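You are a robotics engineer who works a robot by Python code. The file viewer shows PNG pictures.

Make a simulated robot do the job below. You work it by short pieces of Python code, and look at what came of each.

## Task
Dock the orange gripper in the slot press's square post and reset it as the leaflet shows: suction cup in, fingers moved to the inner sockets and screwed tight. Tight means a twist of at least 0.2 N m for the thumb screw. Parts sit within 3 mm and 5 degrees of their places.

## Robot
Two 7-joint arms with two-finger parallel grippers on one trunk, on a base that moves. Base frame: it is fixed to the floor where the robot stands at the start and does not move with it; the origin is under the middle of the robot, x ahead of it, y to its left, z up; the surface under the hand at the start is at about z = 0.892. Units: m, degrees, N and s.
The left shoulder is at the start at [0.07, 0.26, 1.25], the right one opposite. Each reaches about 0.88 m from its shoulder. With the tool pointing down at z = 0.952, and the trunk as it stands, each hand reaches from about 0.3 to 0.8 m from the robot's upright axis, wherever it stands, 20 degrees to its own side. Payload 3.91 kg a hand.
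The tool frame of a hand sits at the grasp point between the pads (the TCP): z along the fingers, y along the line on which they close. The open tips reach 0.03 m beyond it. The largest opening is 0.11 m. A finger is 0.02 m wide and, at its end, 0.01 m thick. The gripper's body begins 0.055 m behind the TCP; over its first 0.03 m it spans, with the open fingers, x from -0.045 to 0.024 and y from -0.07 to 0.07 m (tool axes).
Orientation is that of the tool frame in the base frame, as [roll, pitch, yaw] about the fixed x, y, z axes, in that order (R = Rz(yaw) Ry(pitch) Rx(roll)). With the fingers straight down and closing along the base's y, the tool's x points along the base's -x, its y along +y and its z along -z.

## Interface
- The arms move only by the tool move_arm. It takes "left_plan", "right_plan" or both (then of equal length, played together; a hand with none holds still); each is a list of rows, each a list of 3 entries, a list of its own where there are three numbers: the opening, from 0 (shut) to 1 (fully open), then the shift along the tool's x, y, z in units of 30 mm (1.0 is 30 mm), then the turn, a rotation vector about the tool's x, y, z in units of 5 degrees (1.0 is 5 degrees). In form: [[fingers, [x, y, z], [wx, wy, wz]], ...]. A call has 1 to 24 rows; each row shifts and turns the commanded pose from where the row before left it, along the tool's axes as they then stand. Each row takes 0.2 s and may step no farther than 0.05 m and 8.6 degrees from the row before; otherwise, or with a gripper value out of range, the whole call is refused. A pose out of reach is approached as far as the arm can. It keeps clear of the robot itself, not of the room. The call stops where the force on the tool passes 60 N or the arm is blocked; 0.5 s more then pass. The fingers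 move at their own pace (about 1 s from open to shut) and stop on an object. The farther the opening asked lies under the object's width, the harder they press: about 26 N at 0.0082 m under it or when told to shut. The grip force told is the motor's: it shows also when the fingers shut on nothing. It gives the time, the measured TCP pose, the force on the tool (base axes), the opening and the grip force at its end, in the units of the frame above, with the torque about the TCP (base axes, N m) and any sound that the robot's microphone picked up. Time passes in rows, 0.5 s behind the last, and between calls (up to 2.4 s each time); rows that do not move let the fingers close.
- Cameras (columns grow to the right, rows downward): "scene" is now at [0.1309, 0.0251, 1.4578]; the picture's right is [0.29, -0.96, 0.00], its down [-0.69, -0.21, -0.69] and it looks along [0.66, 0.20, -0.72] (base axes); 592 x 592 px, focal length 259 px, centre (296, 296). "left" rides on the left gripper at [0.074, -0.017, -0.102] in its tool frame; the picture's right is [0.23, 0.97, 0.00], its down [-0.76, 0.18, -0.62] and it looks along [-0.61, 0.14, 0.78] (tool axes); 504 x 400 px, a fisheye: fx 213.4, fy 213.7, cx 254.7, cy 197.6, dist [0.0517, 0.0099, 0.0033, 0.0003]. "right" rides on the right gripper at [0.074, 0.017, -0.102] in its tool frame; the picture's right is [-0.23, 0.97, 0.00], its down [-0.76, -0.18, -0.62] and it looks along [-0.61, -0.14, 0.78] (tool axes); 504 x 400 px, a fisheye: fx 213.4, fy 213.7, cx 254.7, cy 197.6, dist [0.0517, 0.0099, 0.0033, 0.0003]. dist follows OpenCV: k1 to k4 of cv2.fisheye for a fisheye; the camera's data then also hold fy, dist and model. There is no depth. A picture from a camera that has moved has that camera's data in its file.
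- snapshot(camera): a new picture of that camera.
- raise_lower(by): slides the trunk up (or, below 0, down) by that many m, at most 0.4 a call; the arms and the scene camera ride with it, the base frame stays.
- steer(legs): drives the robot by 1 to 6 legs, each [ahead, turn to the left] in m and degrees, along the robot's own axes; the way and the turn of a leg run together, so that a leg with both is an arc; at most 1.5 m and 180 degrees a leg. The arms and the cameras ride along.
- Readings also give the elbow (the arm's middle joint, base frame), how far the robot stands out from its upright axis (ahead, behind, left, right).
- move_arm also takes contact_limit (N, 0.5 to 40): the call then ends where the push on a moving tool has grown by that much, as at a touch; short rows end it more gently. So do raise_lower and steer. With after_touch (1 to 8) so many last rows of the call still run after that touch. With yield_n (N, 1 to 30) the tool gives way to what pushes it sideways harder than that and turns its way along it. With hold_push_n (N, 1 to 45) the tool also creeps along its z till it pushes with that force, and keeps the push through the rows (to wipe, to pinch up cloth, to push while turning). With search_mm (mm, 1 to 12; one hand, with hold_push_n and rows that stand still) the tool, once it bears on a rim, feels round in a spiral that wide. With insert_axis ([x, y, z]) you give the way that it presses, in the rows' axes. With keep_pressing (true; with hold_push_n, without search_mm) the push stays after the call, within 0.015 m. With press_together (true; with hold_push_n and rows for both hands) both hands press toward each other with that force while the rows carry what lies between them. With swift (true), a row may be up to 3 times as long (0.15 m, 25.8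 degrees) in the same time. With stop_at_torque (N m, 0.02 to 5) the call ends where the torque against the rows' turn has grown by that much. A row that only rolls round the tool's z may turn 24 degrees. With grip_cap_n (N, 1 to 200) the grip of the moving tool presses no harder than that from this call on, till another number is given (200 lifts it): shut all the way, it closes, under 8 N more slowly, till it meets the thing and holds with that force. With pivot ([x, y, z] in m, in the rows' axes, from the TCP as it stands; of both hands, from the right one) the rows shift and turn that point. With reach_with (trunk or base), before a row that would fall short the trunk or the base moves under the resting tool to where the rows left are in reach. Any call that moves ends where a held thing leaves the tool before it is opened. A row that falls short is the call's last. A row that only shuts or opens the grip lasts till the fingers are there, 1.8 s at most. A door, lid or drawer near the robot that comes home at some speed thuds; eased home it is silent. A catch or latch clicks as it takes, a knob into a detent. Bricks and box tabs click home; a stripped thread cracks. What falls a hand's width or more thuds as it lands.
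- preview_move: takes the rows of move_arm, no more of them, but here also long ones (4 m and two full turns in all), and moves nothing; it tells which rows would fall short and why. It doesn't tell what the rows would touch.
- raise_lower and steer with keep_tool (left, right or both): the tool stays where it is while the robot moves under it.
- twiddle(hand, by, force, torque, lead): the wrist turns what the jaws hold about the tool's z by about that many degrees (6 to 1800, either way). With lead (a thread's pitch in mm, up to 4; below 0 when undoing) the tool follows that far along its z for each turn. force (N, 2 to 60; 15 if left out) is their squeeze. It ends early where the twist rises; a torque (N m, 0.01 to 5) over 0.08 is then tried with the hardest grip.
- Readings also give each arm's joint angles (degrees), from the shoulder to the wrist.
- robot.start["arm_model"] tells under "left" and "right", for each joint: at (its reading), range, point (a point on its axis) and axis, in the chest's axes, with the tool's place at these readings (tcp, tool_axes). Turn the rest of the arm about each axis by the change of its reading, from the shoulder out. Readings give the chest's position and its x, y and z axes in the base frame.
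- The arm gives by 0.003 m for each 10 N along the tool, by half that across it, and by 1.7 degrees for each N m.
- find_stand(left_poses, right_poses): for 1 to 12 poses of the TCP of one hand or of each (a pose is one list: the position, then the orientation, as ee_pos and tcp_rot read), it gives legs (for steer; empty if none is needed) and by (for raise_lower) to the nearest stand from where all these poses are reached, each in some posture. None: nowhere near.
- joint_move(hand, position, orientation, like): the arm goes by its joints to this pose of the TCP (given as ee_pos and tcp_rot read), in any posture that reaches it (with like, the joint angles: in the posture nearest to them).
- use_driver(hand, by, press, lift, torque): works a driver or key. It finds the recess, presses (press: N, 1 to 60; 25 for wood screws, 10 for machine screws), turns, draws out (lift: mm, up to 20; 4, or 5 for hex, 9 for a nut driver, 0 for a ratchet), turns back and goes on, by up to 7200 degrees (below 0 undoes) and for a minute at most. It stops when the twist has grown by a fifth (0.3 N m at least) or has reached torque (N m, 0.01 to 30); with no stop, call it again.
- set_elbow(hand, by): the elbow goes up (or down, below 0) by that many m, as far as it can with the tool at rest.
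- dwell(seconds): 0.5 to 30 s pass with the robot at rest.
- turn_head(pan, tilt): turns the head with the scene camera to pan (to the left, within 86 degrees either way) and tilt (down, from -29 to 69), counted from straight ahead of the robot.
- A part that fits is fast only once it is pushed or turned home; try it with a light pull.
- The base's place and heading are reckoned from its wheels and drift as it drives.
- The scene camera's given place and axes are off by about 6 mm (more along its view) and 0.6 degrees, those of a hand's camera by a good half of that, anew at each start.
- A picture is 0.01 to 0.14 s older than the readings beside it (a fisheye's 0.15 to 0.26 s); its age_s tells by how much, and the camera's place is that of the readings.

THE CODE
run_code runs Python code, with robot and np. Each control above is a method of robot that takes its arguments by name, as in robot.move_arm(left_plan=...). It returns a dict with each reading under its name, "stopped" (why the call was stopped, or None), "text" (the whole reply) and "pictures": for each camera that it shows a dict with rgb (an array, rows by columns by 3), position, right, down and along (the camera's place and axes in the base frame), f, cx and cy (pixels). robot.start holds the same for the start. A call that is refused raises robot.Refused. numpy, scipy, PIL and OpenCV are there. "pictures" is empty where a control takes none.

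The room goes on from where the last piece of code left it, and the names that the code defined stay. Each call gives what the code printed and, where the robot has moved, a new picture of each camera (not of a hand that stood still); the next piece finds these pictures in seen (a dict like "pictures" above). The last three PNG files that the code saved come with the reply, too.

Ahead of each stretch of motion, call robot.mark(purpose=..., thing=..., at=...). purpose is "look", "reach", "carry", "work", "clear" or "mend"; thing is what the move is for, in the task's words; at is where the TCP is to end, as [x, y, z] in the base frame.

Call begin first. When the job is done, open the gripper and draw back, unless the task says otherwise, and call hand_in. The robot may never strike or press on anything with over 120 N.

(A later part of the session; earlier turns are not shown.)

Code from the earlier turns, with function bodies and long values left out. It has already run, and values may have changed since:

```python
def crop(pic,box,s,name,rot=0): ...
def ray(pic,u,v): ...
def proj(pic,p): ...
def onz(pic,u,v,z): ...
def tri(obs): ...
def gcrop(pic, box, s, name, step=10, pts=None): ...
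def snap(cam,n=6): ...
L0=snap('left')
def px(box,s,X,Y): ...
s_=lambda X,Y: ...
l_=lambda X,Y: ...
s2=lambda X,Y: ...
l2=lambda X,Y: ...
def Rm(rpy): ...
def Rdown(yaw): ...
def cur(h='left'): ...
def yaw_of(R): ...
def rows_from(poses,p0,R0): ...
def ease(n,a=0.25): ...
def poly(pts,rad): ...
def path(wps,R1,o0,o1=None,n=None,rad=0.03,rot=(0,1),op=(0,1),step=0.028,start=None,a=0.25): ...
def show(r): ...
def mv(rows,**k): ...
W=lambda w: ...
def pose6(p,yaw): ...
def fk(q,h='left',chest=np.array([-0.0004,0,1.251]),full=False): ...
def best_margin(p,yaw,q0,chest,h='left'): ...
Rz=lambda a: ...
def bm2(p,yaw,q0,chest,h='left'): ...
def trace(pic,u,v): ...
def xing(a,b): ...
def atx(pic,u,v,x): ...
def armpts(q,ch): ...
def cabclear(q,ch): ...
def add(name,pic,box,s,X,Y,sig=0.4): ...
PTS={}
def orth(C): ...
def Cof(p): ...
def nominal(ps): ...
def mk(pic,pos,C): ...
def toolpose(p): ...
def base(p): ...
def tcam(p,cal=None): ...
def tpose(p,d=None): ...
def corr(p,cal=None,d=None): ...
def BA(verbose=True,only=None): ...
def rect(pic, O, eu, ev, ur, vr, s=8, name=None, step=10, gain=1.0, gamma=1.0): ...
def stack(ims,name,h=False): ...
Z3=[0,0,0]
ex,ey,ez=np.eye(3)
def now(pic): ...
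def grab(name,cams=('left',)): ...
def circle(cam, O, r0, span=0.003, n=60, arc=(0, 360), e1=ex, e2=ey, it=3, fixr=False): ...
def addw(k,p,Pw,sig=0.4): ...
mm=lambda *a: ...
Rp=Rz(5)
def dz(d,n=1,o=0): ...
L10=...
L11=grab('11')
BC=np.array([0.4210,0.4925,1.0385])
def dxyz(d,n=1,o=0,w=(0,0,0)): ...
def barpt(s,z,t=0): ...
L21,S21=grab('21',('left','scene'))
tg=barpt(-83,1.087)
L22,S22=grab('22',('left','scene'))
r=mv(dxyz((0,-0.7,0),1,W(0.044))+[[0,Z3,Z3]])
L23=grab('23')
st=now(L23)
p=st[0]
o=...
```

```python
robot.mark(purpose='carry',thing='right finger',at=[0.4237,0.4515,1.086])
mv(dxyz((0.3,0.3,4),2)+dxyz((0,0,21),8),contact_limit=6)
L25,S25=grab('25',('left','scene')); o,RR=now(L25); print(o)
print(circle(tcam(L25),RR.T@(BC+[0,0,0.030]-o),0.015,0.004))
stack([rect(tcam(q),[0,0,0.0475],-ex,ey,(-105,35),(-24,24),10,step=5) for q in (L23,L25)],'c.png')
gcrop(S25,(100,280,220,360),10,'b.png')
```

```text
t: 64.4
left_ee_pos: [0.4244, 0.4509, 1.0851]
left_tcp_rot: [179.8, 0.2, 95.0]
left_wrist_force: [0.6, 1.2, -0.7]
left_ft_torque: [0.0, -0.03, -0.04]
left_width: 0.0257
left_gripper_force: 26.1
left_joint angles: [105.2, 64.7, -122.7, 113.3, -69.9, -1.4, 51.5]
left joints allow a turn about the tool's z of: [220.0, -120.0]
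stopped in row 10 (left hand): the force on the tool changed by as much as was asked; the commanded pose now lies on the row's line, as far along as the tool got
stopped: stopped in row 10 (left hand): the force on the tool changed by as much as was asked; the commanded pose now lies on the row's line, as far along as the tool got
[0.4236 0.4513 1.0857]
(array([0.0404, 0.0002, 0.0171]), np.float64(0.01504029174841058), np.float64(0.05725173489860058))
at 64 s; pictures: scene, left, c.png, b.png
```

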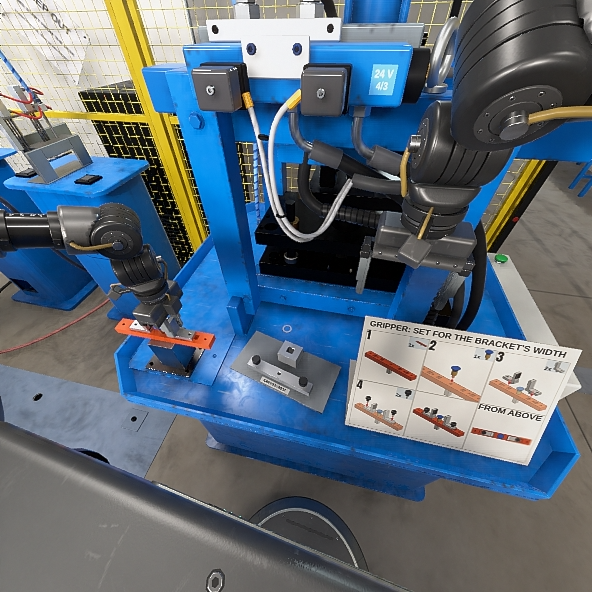

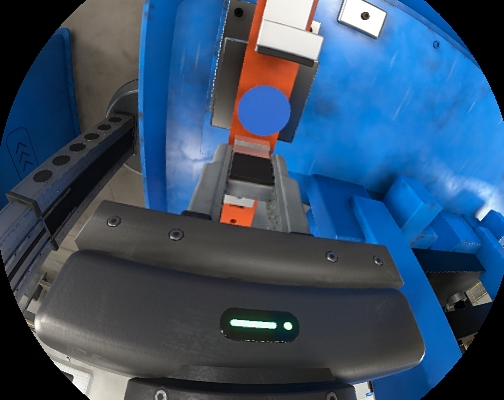

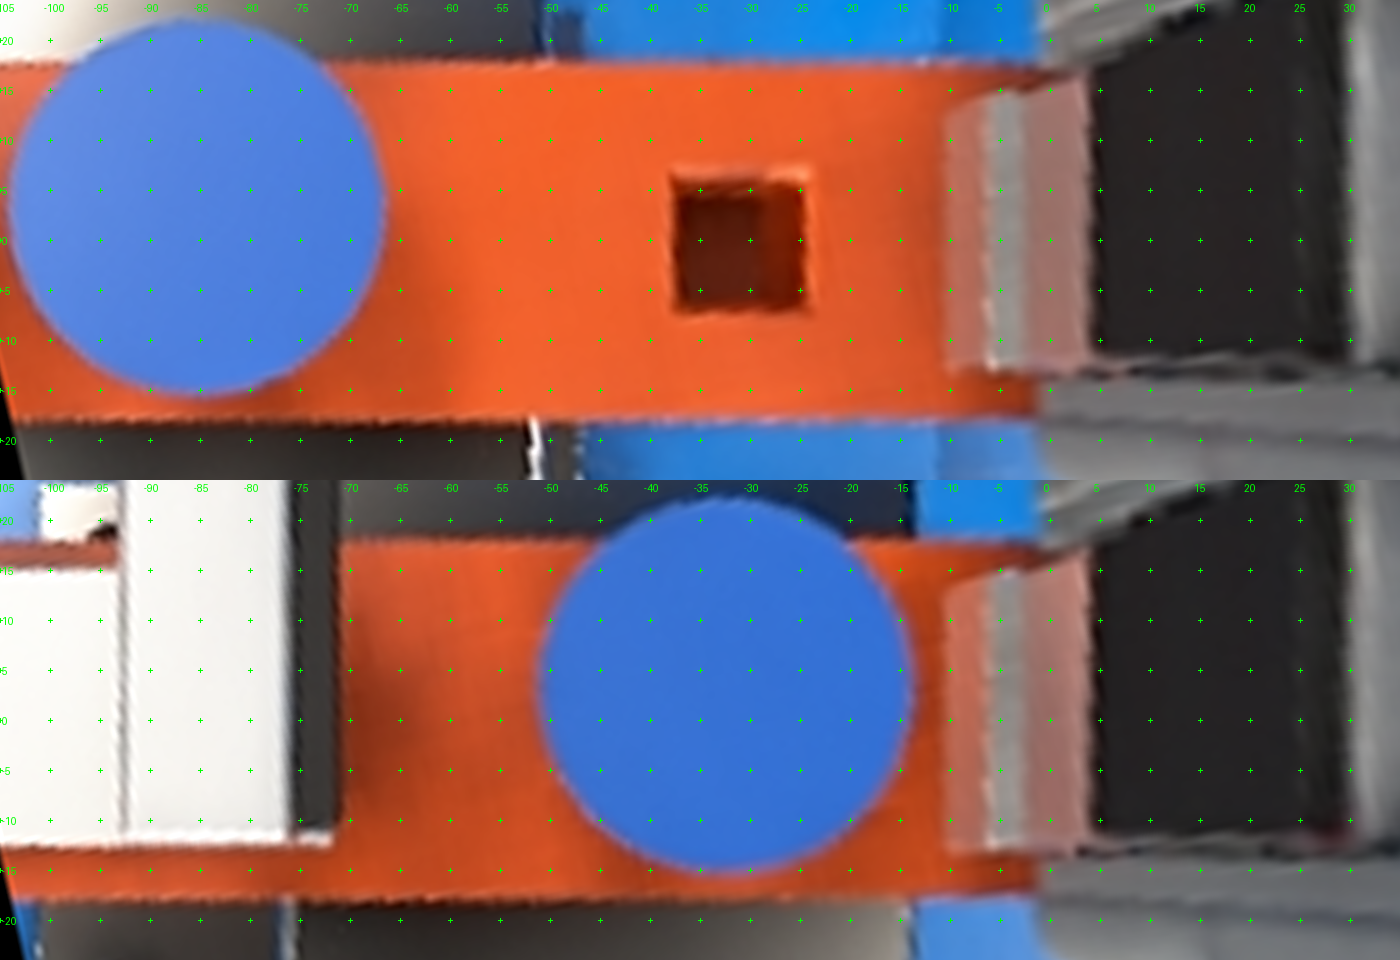

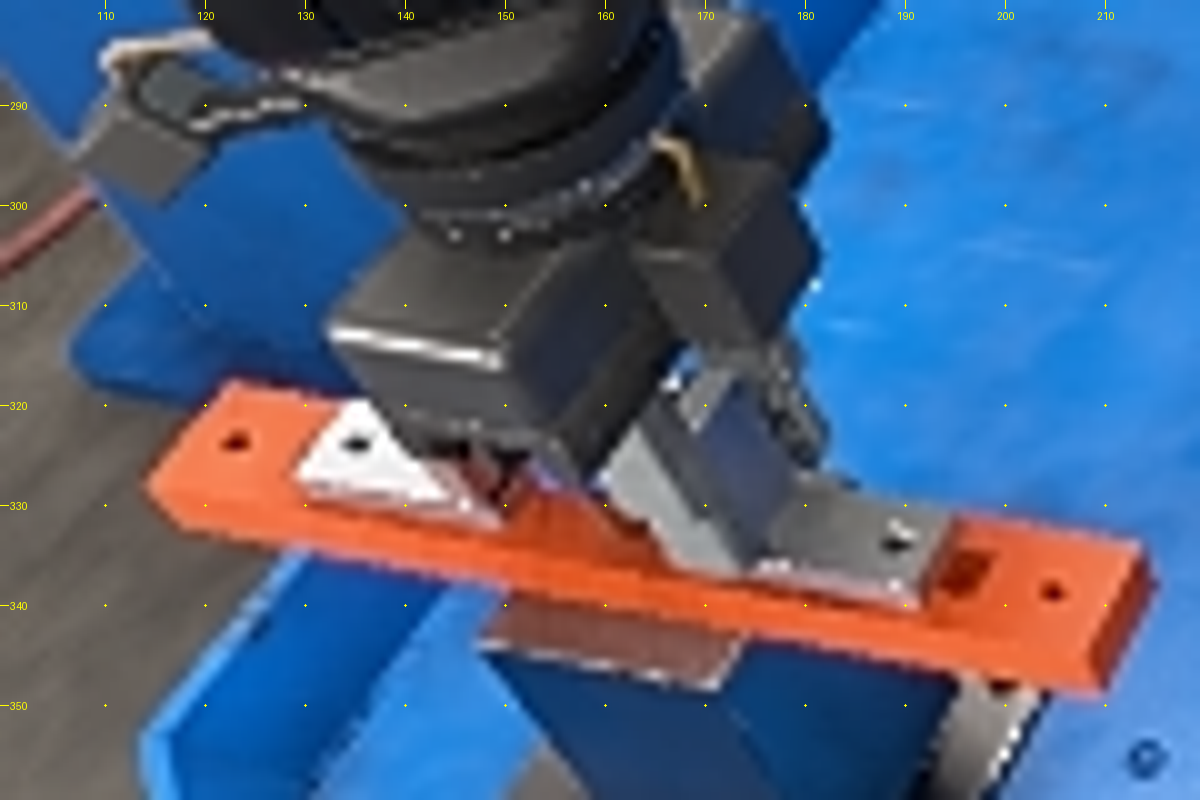

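```python
stack([rect(corr(L11),PTS['scrL'],ex,ey,(-20,20),(-20,20),14,step=5,gamma=0.6),rect(corr(L10),PTS['scrR'],ex,ey,(-20,20),(-20,30),14,step=5,gamma=0.5)],'a.png',True)
rect(tcam(L0),[0.009,0.0549,0.03],ey,-ez,(-10,30),(-5,80),10,'b.png',step=5)
rect(corr(L10),PTS['scrR'],ex,ez,(-20,20),(-45,15),14,'c.png',step=5,gamma=0.5)
```

```text
at 64 s; pictures: a.png, b.png, c.png
```

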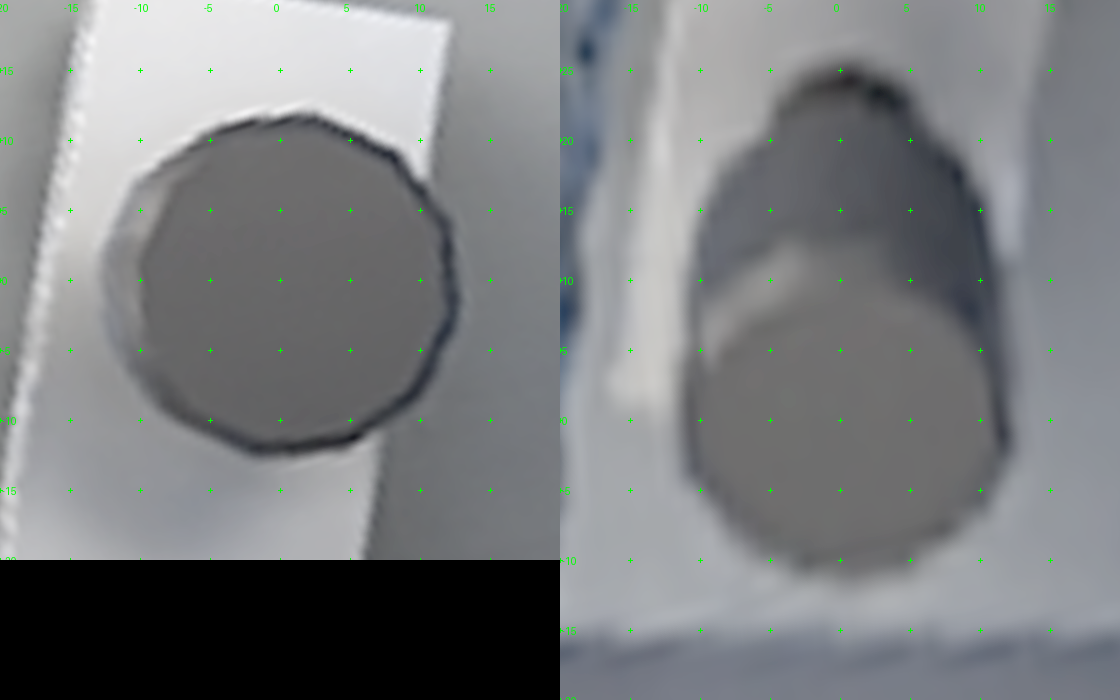

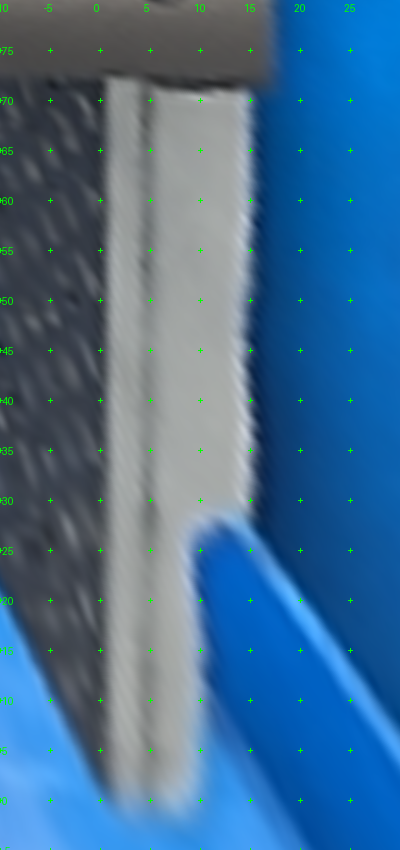

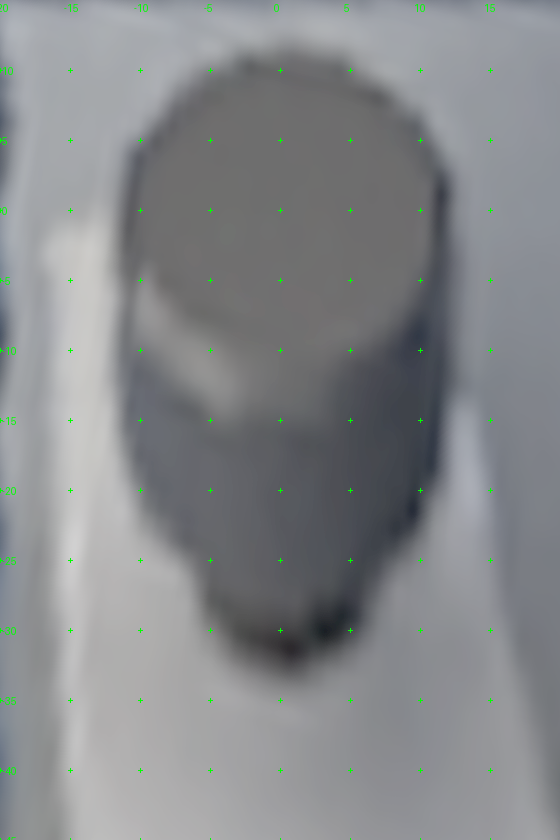

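```python
st=now(L25); c=PTS['scrL']
rows=path([barpt(-105,1.10),(0.452,0.28,1.085),(c[0],c[1],1.03),(c[0],c[1],0.988)],Rdown(-54.3),W(0.046),W(0.042),rad=[0.04,0.05,0.02],start=st,step=0.024,rot=(0.25,0.85))
pv=robot.preview_move(left_plan=rows); print(len(rows),pv['text'])
if 'every row' in pv['text']:
    robot.mark(purpose='clear',thing='right finger',at=[0.4236,0.4513,1.0857])
    mv([[0,[0,0,0.6/30],Z3],[W(0.046),Z3,Z3]])
    robot.mark(purpose='reach',thing='thumb screw',at=[float(c[0]),float(c[1]),0.9565])
    mv(rows)
    L26,S26=grab('26',('left','scene')); o,RR=now(L26); print(o,RR.T@(c-o))
    rect(tcam(L26),[0,0,o[2]-c[2]],-ex,ey,(-30,30),(-24,24),14,'c.png',step=5,gamma=0.6)
    gcrop(S26,(100,280,300,400),6,'b.png')
```

```text
13 every row is in reach
t: 65.3
left_ee_pos: [0.4246, 0.4513, 1.0848]
left_tcp_rot: [179.8, 0.2, 95.1]
left_wrist_force: [0.4, -0.3, -0.3]
left_ft_torque: [0.0, -0.01, 0.04]
left_width: 0.0456
left_gripper_force: 0.1
left_joint angles: [105.2, 64.7, -122.7, 113.2, -69.9, -1.4, 51.4]
left joints allow a turn about the tool's z of: [220.0, -120.0]
stopped: None
t: 68.3
left_ee_pos: [0.464, 0.2546, 0.9865]
left_tcp_rot: [-179.9, -0.4, 125.5]
left_wrist_force: [0.4, -0.3, -0.7]
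left_ft_torque: [-0.02, -0.01, 0.02]
left_width: 0.0426
left_gripper_force: 0.2
left_joint angles: [86.5, 33.7, -117.7, 105.6, -62.3, -10.3, 105.6]
left joints allow a turn about the tool's z of: [280.0, -70.0]
stopped: None
[0.4649 0.2553 0.9867] [ 0.0004 -0.0012  0.0452]
at 68 s; pictures: scene, left, c.png, b.png
```

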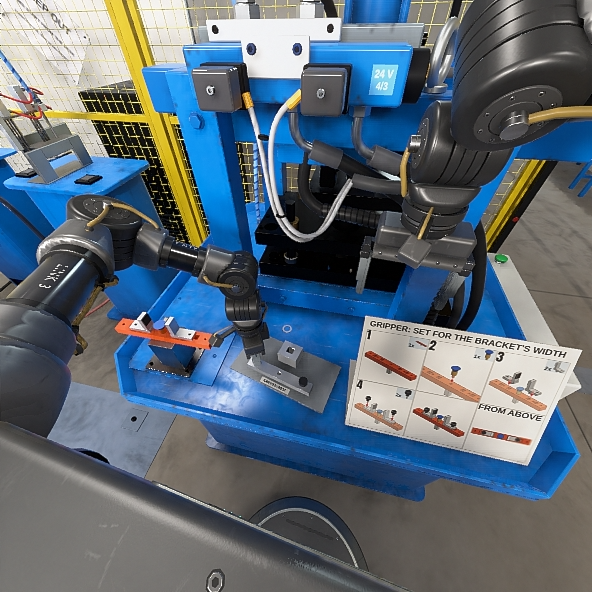

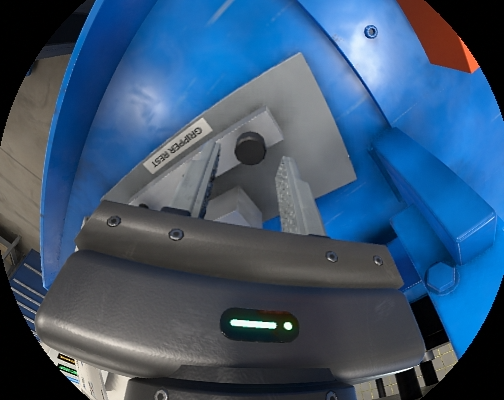

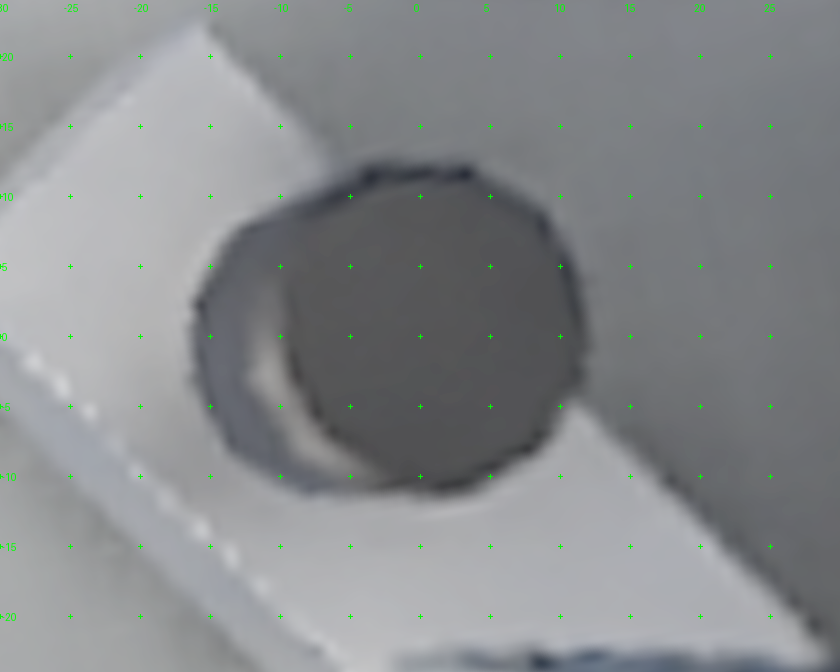

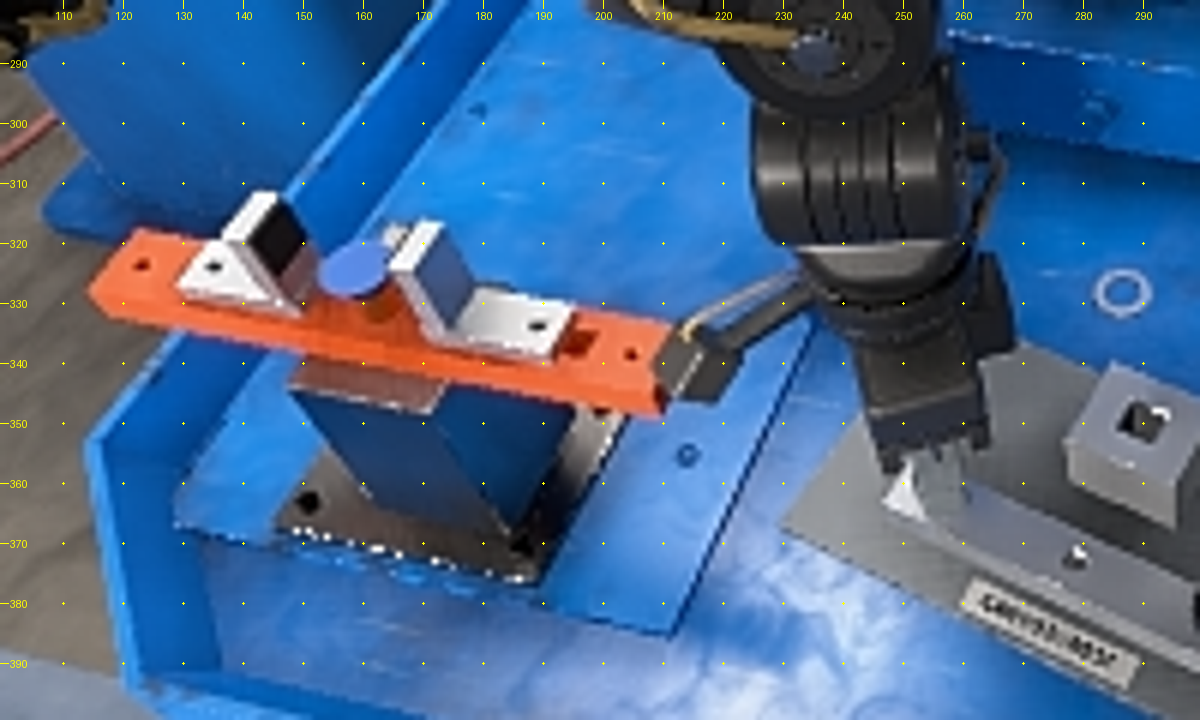

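```python
st=now(L26); k=st[0]+st[1]@mm(-0.6,0.2,45.2); print(k)
rows=path([(k[0],k[1],0.975),(k[0],k[1],0.9575)],Rdown(-54.3),W(0.042),W(0.036),n=4,rad=0.005,rot=(0,0.6),start=st)+[[0,Z3,Z3]]
robot.mark(purpose='reach',thing='thumb screw',at=[float(k[0]),float(k[1]),0.9575])
mv(rows)
L27=grab('27'); o,RR=now(L27); print(o)
rect(tcam(L27),[0,0,o[2]-c[2]],-ex,ey,(-30,30),(-24,24),14,'c.png',step=5,gamma=0.6)
```

```text
[0.4651 0.2551 0.9415]
t: 70.0
left_ee_pos: [0.4663, 0.2533, 0.9575]
left_tcp_rot: [179.8, 0.2, 125.9]
left_wrist_force: [-1.0, 0.8, 1.3]
left_ft_torque: [-0.01, 0.02, 0.0]
left_width: 0.0236
left_gripper_force: 25.6
left_joint angles: [82.9, 33.1, -117.9, 102.3, -59.7, -12.6, 103.3]
left joints allow a turn about the tool's z of: [280.0, -70.0]
stopped: None
[0.4654 0.2543 0.9582]
at 70 s; pictures: scene, left, c.png
```

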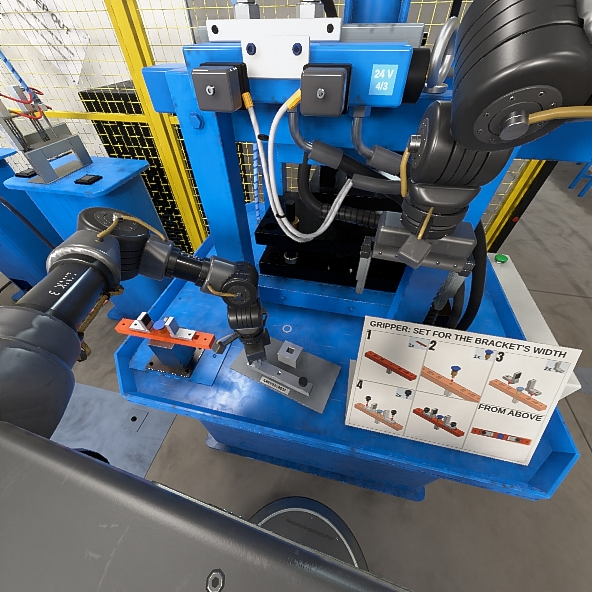

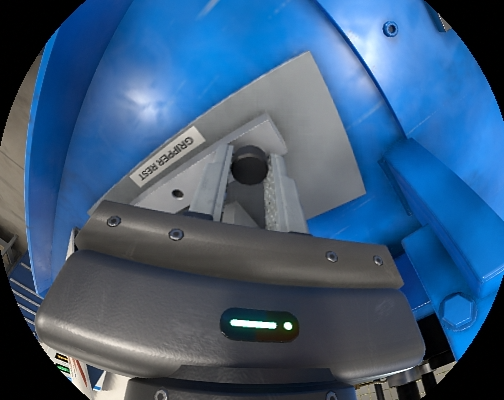

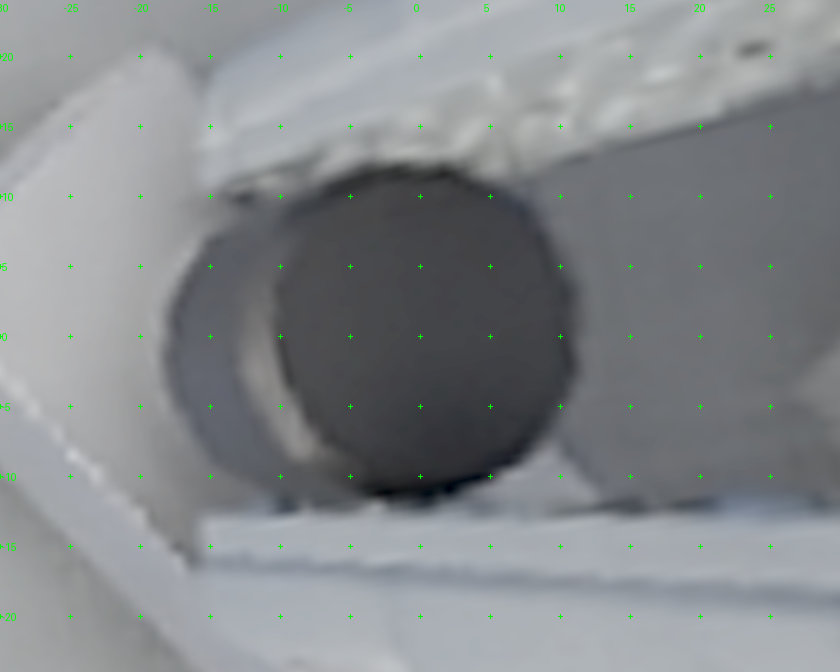

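```python
st=now(L27); p=st[0]; tg=barpt(80.4,1.124)
robot.mark(purpose='carry',thing='thumb screw',at=[float(tg[0]),float(tg[1]),1.098])
r=mv(dz(-0.012,2),contact_limit=8)
if not r['stopped']:
    st=(p+[0,0,0.012],st[1])
    rows=path([p+[0,0,0.09],(0.44,0.33,1.16),barpt(-50,1.182),barpt(80.4,1.182),tg],Rdown(-55),0,rad=[0.05,0.05,0.04,0.03],start=st,step=0.028)
    pv=robot.preview_move(left_plan=rows); print(len(rows),pv['text'])
    if 'every row' in pv['text']:
        mv(rows)
        L28,S28=grab('28',('left','scene')); o,RR=now(L28); print(o)
        stack([rect(tcam(L28),[0,0,z],-ex,ey,(-60,40),(-24,30),10,step=5,gamma=g) for z,g in ((o[2]-1.0485,1),(0.0167,0.6))],'c.png')
        gcrop(S28,(90,270,200,350),10,'b.png')
```

```text
t: 71.0
left_ee_pos: [0.4651, 0.2536, 0.9689]
left_tcp_rot: [179.9, 0.2, 125.9]
left_wrist_force: [-0.6, -0.7, -0.3]
left_ft_torque: [-0.03, 0.0, 0.01]
left_width: 0.0236
left_gripper_force: 26.2
left_joint angles: [84.1, 33.6, -117.4, 103.9, -61.0, -12.0, 104.4]
left joints allow a turn about the tool's z of: [280.0, -70.0]
stopped: None
19 every row is in reach
t: 75.2
left_ee_pos: [0.4128, 0.5746, 1.1237]
left_tcp_rot: [-180.0, 0.0, 124.9]
left_wrist_force: [0.6, -0.2, -0.5]
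left_ft_torque: [0.01, -0.03, -0.02]
left_width: 0.0236
left_gripper_force: 25.8
left_joint angles: [119.2, 74.5, -131.1, 98.8, -76.2, 5.6, 57.1]
left joints allow a turn about the tool's z of: [230.0, -110.0]
stopped: None
[0.4126 0.5749 1.1236]
at 75 s; pictures: scene, left, c.png, b.png
```

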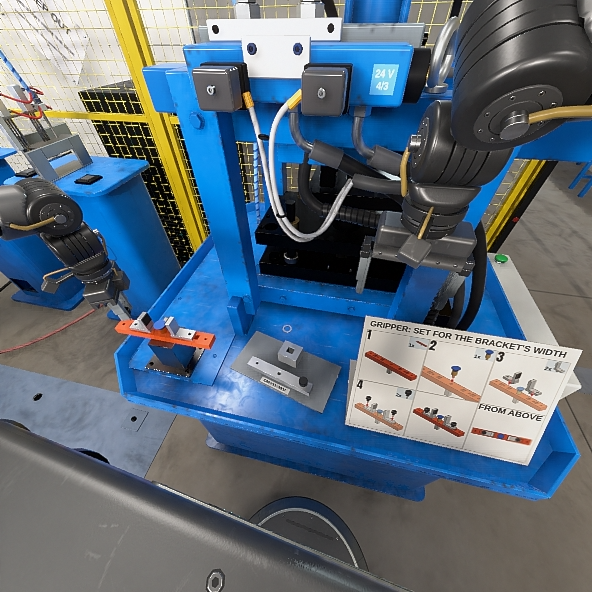

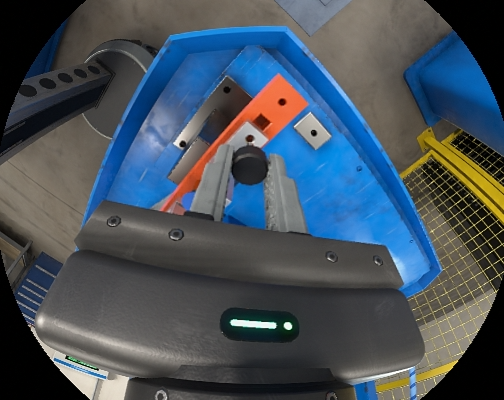

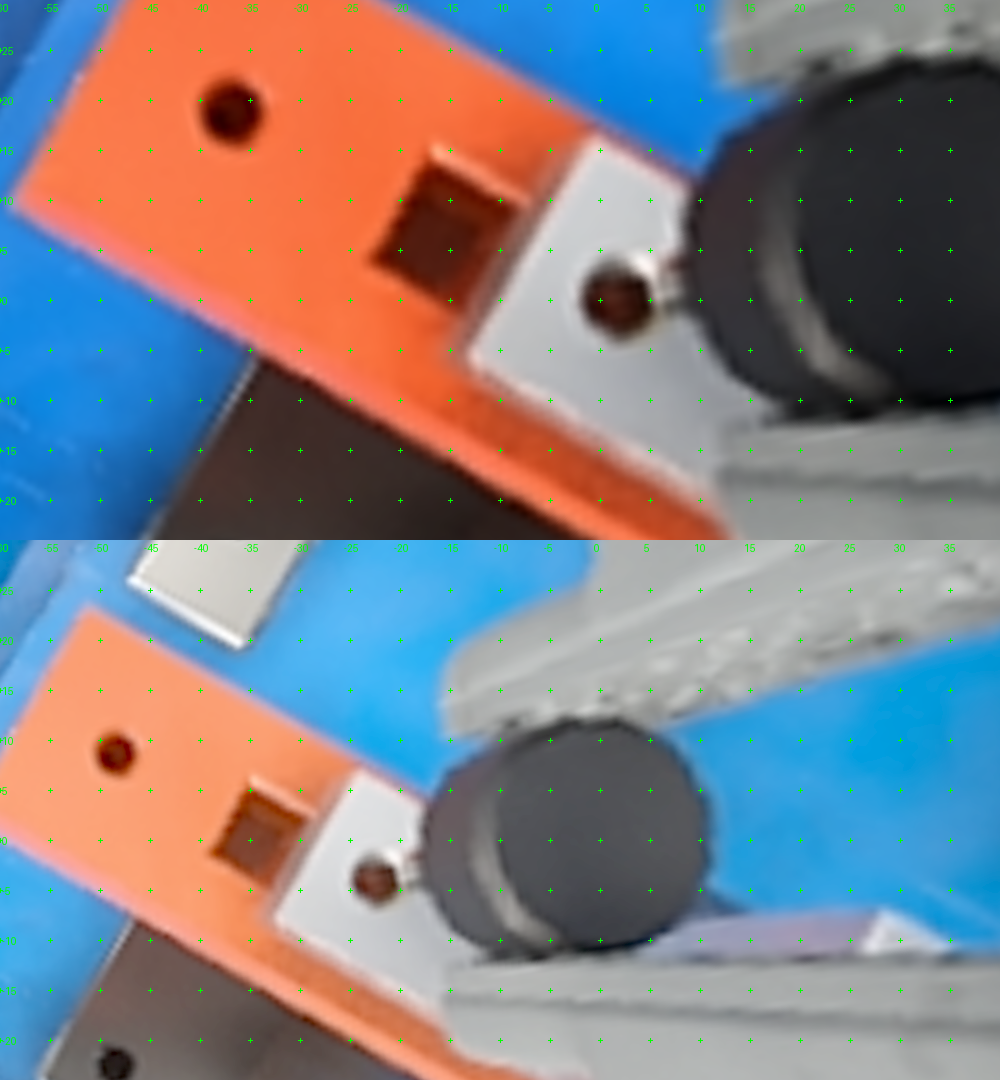

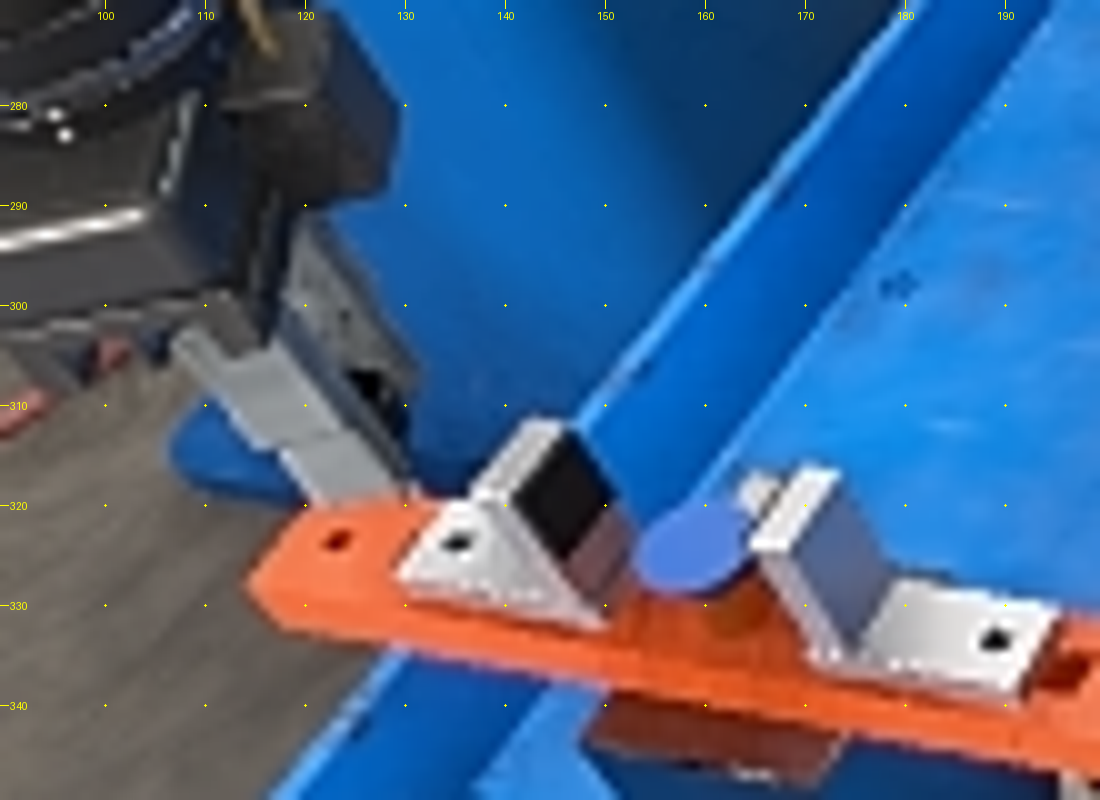

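```python
mv(dxyz((-2.3,0.2,9),2)+dxyz((0,0,6),2))
L29=grab('29'); o,RR=now(L29); print(o)
Rl=Rz(30) # bar axes in the tool frame
eu=-np.array([np.cos(np.radians(30)),np.sin(np.radians(30)),0]); ev=np.array([-np.sin(np.radians(30)),np.cos(np.radians(30)),0])
stack([rect(tcam(q),[0,0,now(q)[0][2]-z],eu,ev,(-65,30),(-22,22),10,step=5) for q,z in ((L28,1.0385),(L29,1.0385),(L29,1.0485))],'c.png')
for q in (L28,L29):
    O,r_,e=circle(tcam(q),np.array([0,0,now(q)[0][2]-1.0385])-0.041*eu,0.0033,0.0025); print(O@eu*1000,O@ev*1000,r_,e)
```

```text
t: 76.6
left_ee_pos: [0.4139, 0.5709, 1.1091]
left_tcp_rot: [-179.9, 0.0, 124.9]
left_wrist_force: [-0.5, -0.4, -0.1]
left_ft_torque: [-0.01, -0.01, -0.02]
left_width: 0.0236
left_gripper_force: 26.3
left_joint angles: [116.5, 73.9, -131.2, 98.3, -73.6, 5.0, 57.5]
left joints allow a turn about the tool's z of: [230.0, -110.0]
stopped: None
[0.4148 0.5712 1.1089]
-40.433128095960825 0.2735163491525076 0.003229586060219481 0.09480924840590643
-42.52356334671561 -1.681415926533097 0.0032461201657388106 0.10831088868947059
at 77 s; pictures: scene, left, c.png
```

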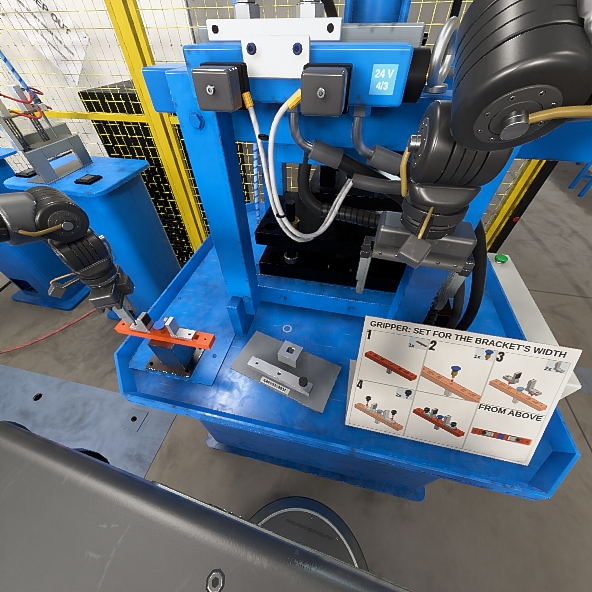

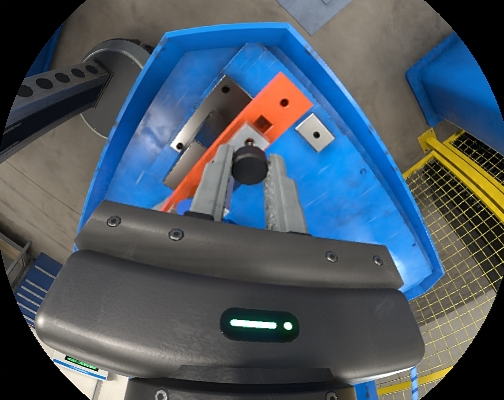

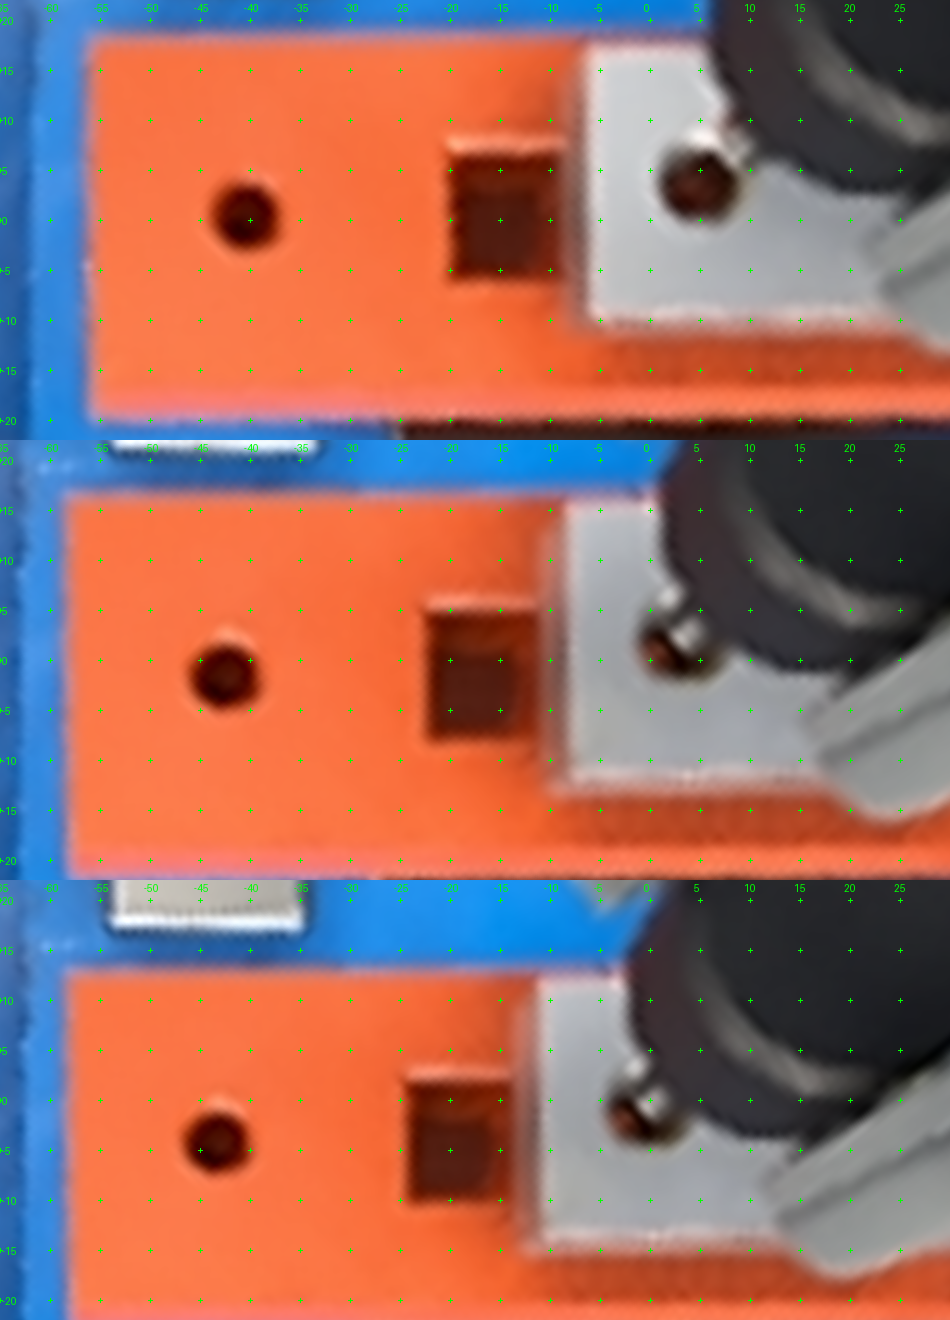

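```python
mv(dxyz((0.45,-0.7,2),1)+dxyz((0,0,16),8),contact_limit=4)
L30,S30=grab('30',('left','scene')); o,RR=now(L30); print(o)
stack([rect(tcam(q),[0,0,now(q)[0][2]-z],eu,ev,(-65,30),(-22,22),10,step=5) for q,z in ((L30,1.0385),)]+[rect(tcam(L30),[0,0,0.0167],-ex,ey,(-30,30),(-20,20),14,step=5,gamma=0.6)],'c.png')
q=L30; O,r_,e=circle(tcam(q),np.array([0,0,now(q)[0][2]-1.0385])-0.042*eu,0.0033,0.0025); print(O@eu*1000,O@ev*1000,r_,e)
gcrop(S30,(90,270,200,350),10,'b.png')
```

```text
t: 79.0
left_ee_pos: [0.4142, 0.5718, 1.0936]
left_tcp_rot: [179.9, -0.1, 124.9]
left_wrist_force: [0.6, -1.1, -2.5]
left_ft_torque: [0.07, -0.07, -0.03]
left_width: 0.0236
left_gripper_force: 26.0
left_joint angles: [112.5, 74.3, -128.7, 97.8, -72.4, 3.7, 57.0]
left joints allow a turn about the tool's z of: [230.0, -110.0]
stopped in row 9 (left hand): the force on the tool changed by as much as was asked; the commanded pose now lies on the row's line, as far along as the tool got
stopped: stopped in row 9 (left hand): the force on the tool changed by as much as was asked; the commanded pose now lies on the row's line, as far along as the tool got
[0.4141 0.5721 1.0936]
-42.970642800703224 -1.0719772458707437 0.003192430983690803 0.0924059517211464
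at 79 s; pictures: scene, left, c.png, b.png
```

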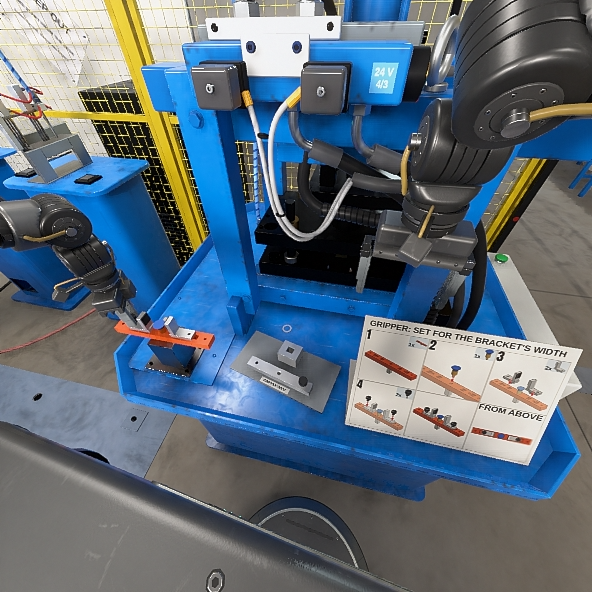

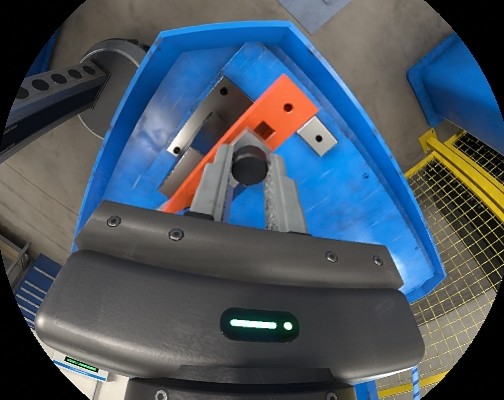

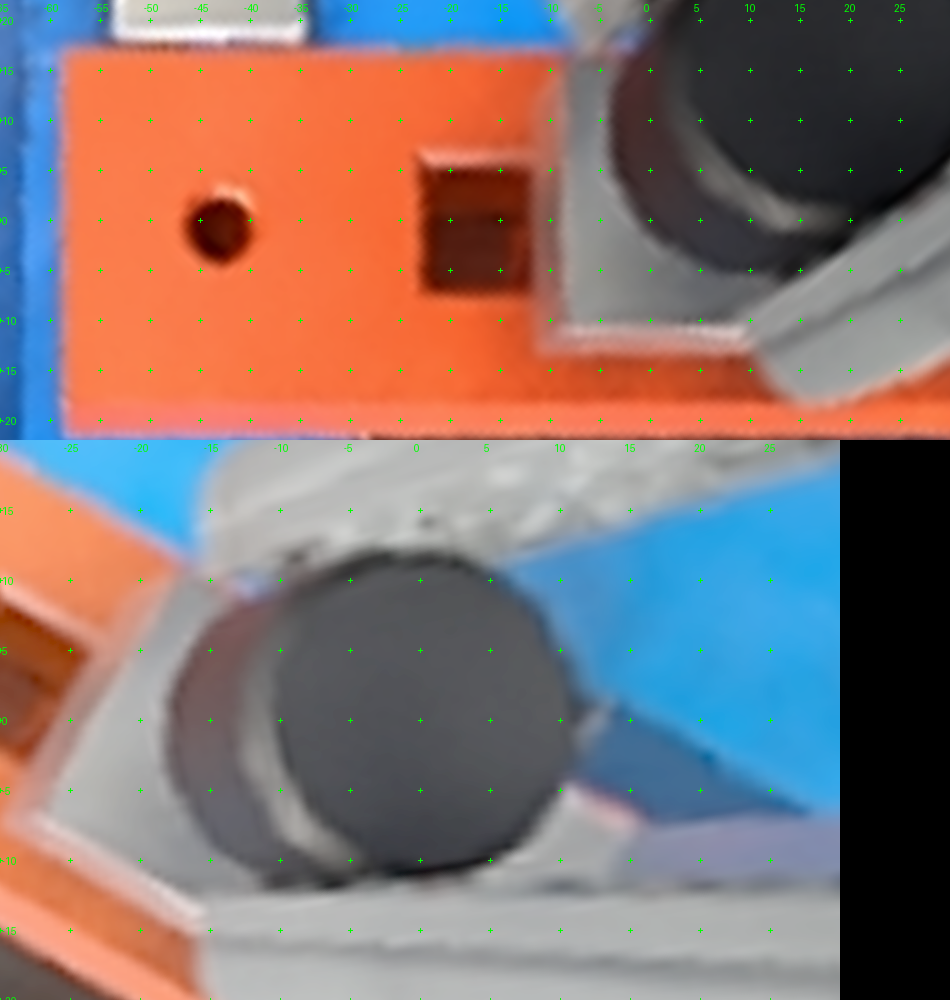

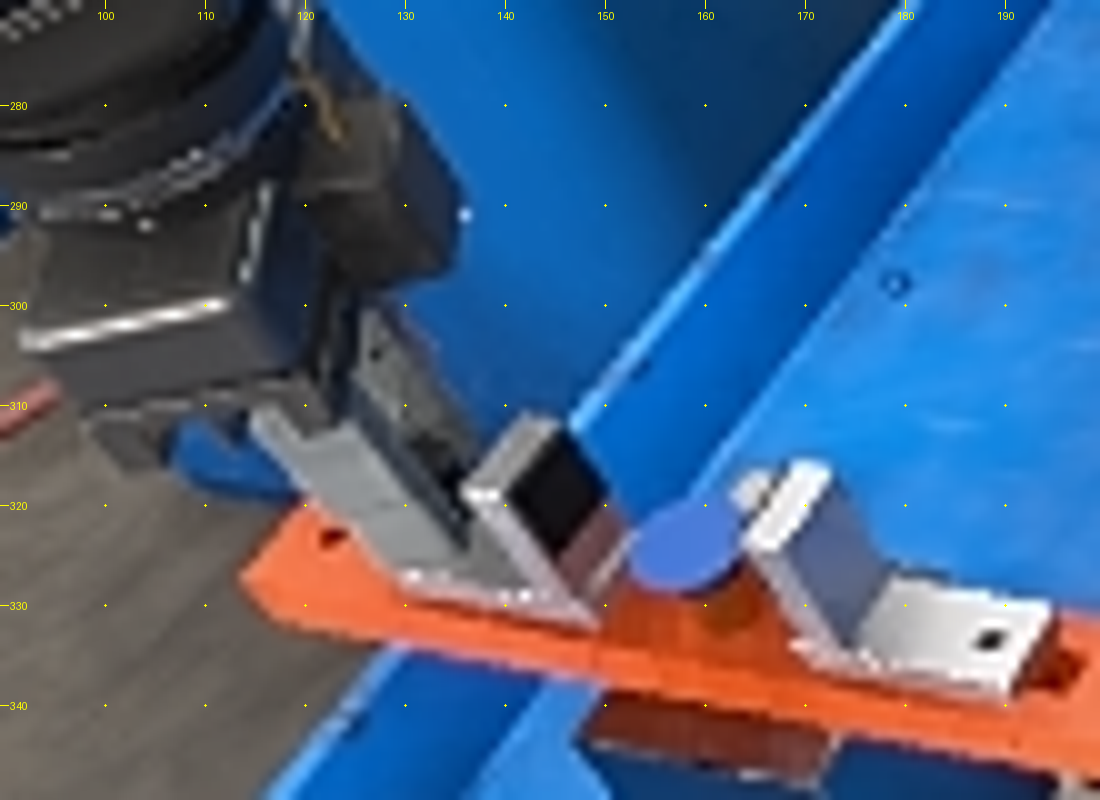

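```python
robot.mark(purpose='work',thing='thumb screw',at=[0.4141,0.5721,1.089])
r=show(robot.twiddle(hand='left',by=540,force=15,torque=0.3,lead=1.0))
print({k:v for k,v in r.items() if not k.startswith(('left','right','text','pict'))})
L31,S31=grab('31',('left','scene')); o,RR=now(L31); print(o,yaw_of(RR))
rect(tcam(L31),[0,0,0.0167],-ex,ey,(-30,30),(-20,20),14,'c.png',step=5,gamma=0.6)
gcrop(S31,(90,270,200,350),10,'b.png')
```

```text
t: 98.0
left_ee_pos: [0.4155, 0.5732, 1.0937]
left_tcp_rot: [179.4, -0.5, -55.5]
left_wrist_force: [0.0, -0.3, 0.7]
left_mean force: [-0.25, -1.12, -1.47]
left_ft_torque: [-0.01, 0.01, 0.03]
left_width: 0.038
left_gripper_force: 0.0
left_joint angles: [83.4, 76.4, -89.5, 94.4, -84.2, -1.3, -127.5]
fingers rolled: 540.0
strokes: 4
stopped: None
{'stopped': None, 't': 98.0, 'trunk travel left (down, up)': [-0.909, 0.031], 'robot x, y, heading': [0.0059, -0.0019, 0.2], 'stands out': [0.502, 0.284, 0.684, 0.339], 'chest position': [0.0007, 0.0004, 1.3997], 'chest axes': [[1.0, 0.0001, 0.0], [-0.0001, 1.0, -0.0003], [0.0, 0.0003, 1.0]], 'head pan, tilt': [17.1, 46.1], 'fingers rolled': 540.0, 'strokes': 4}
[0.4158 0.5739 1.0932] 124.55547465402998
at 98 s; pictures: scene, left, c.png, b.png
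```

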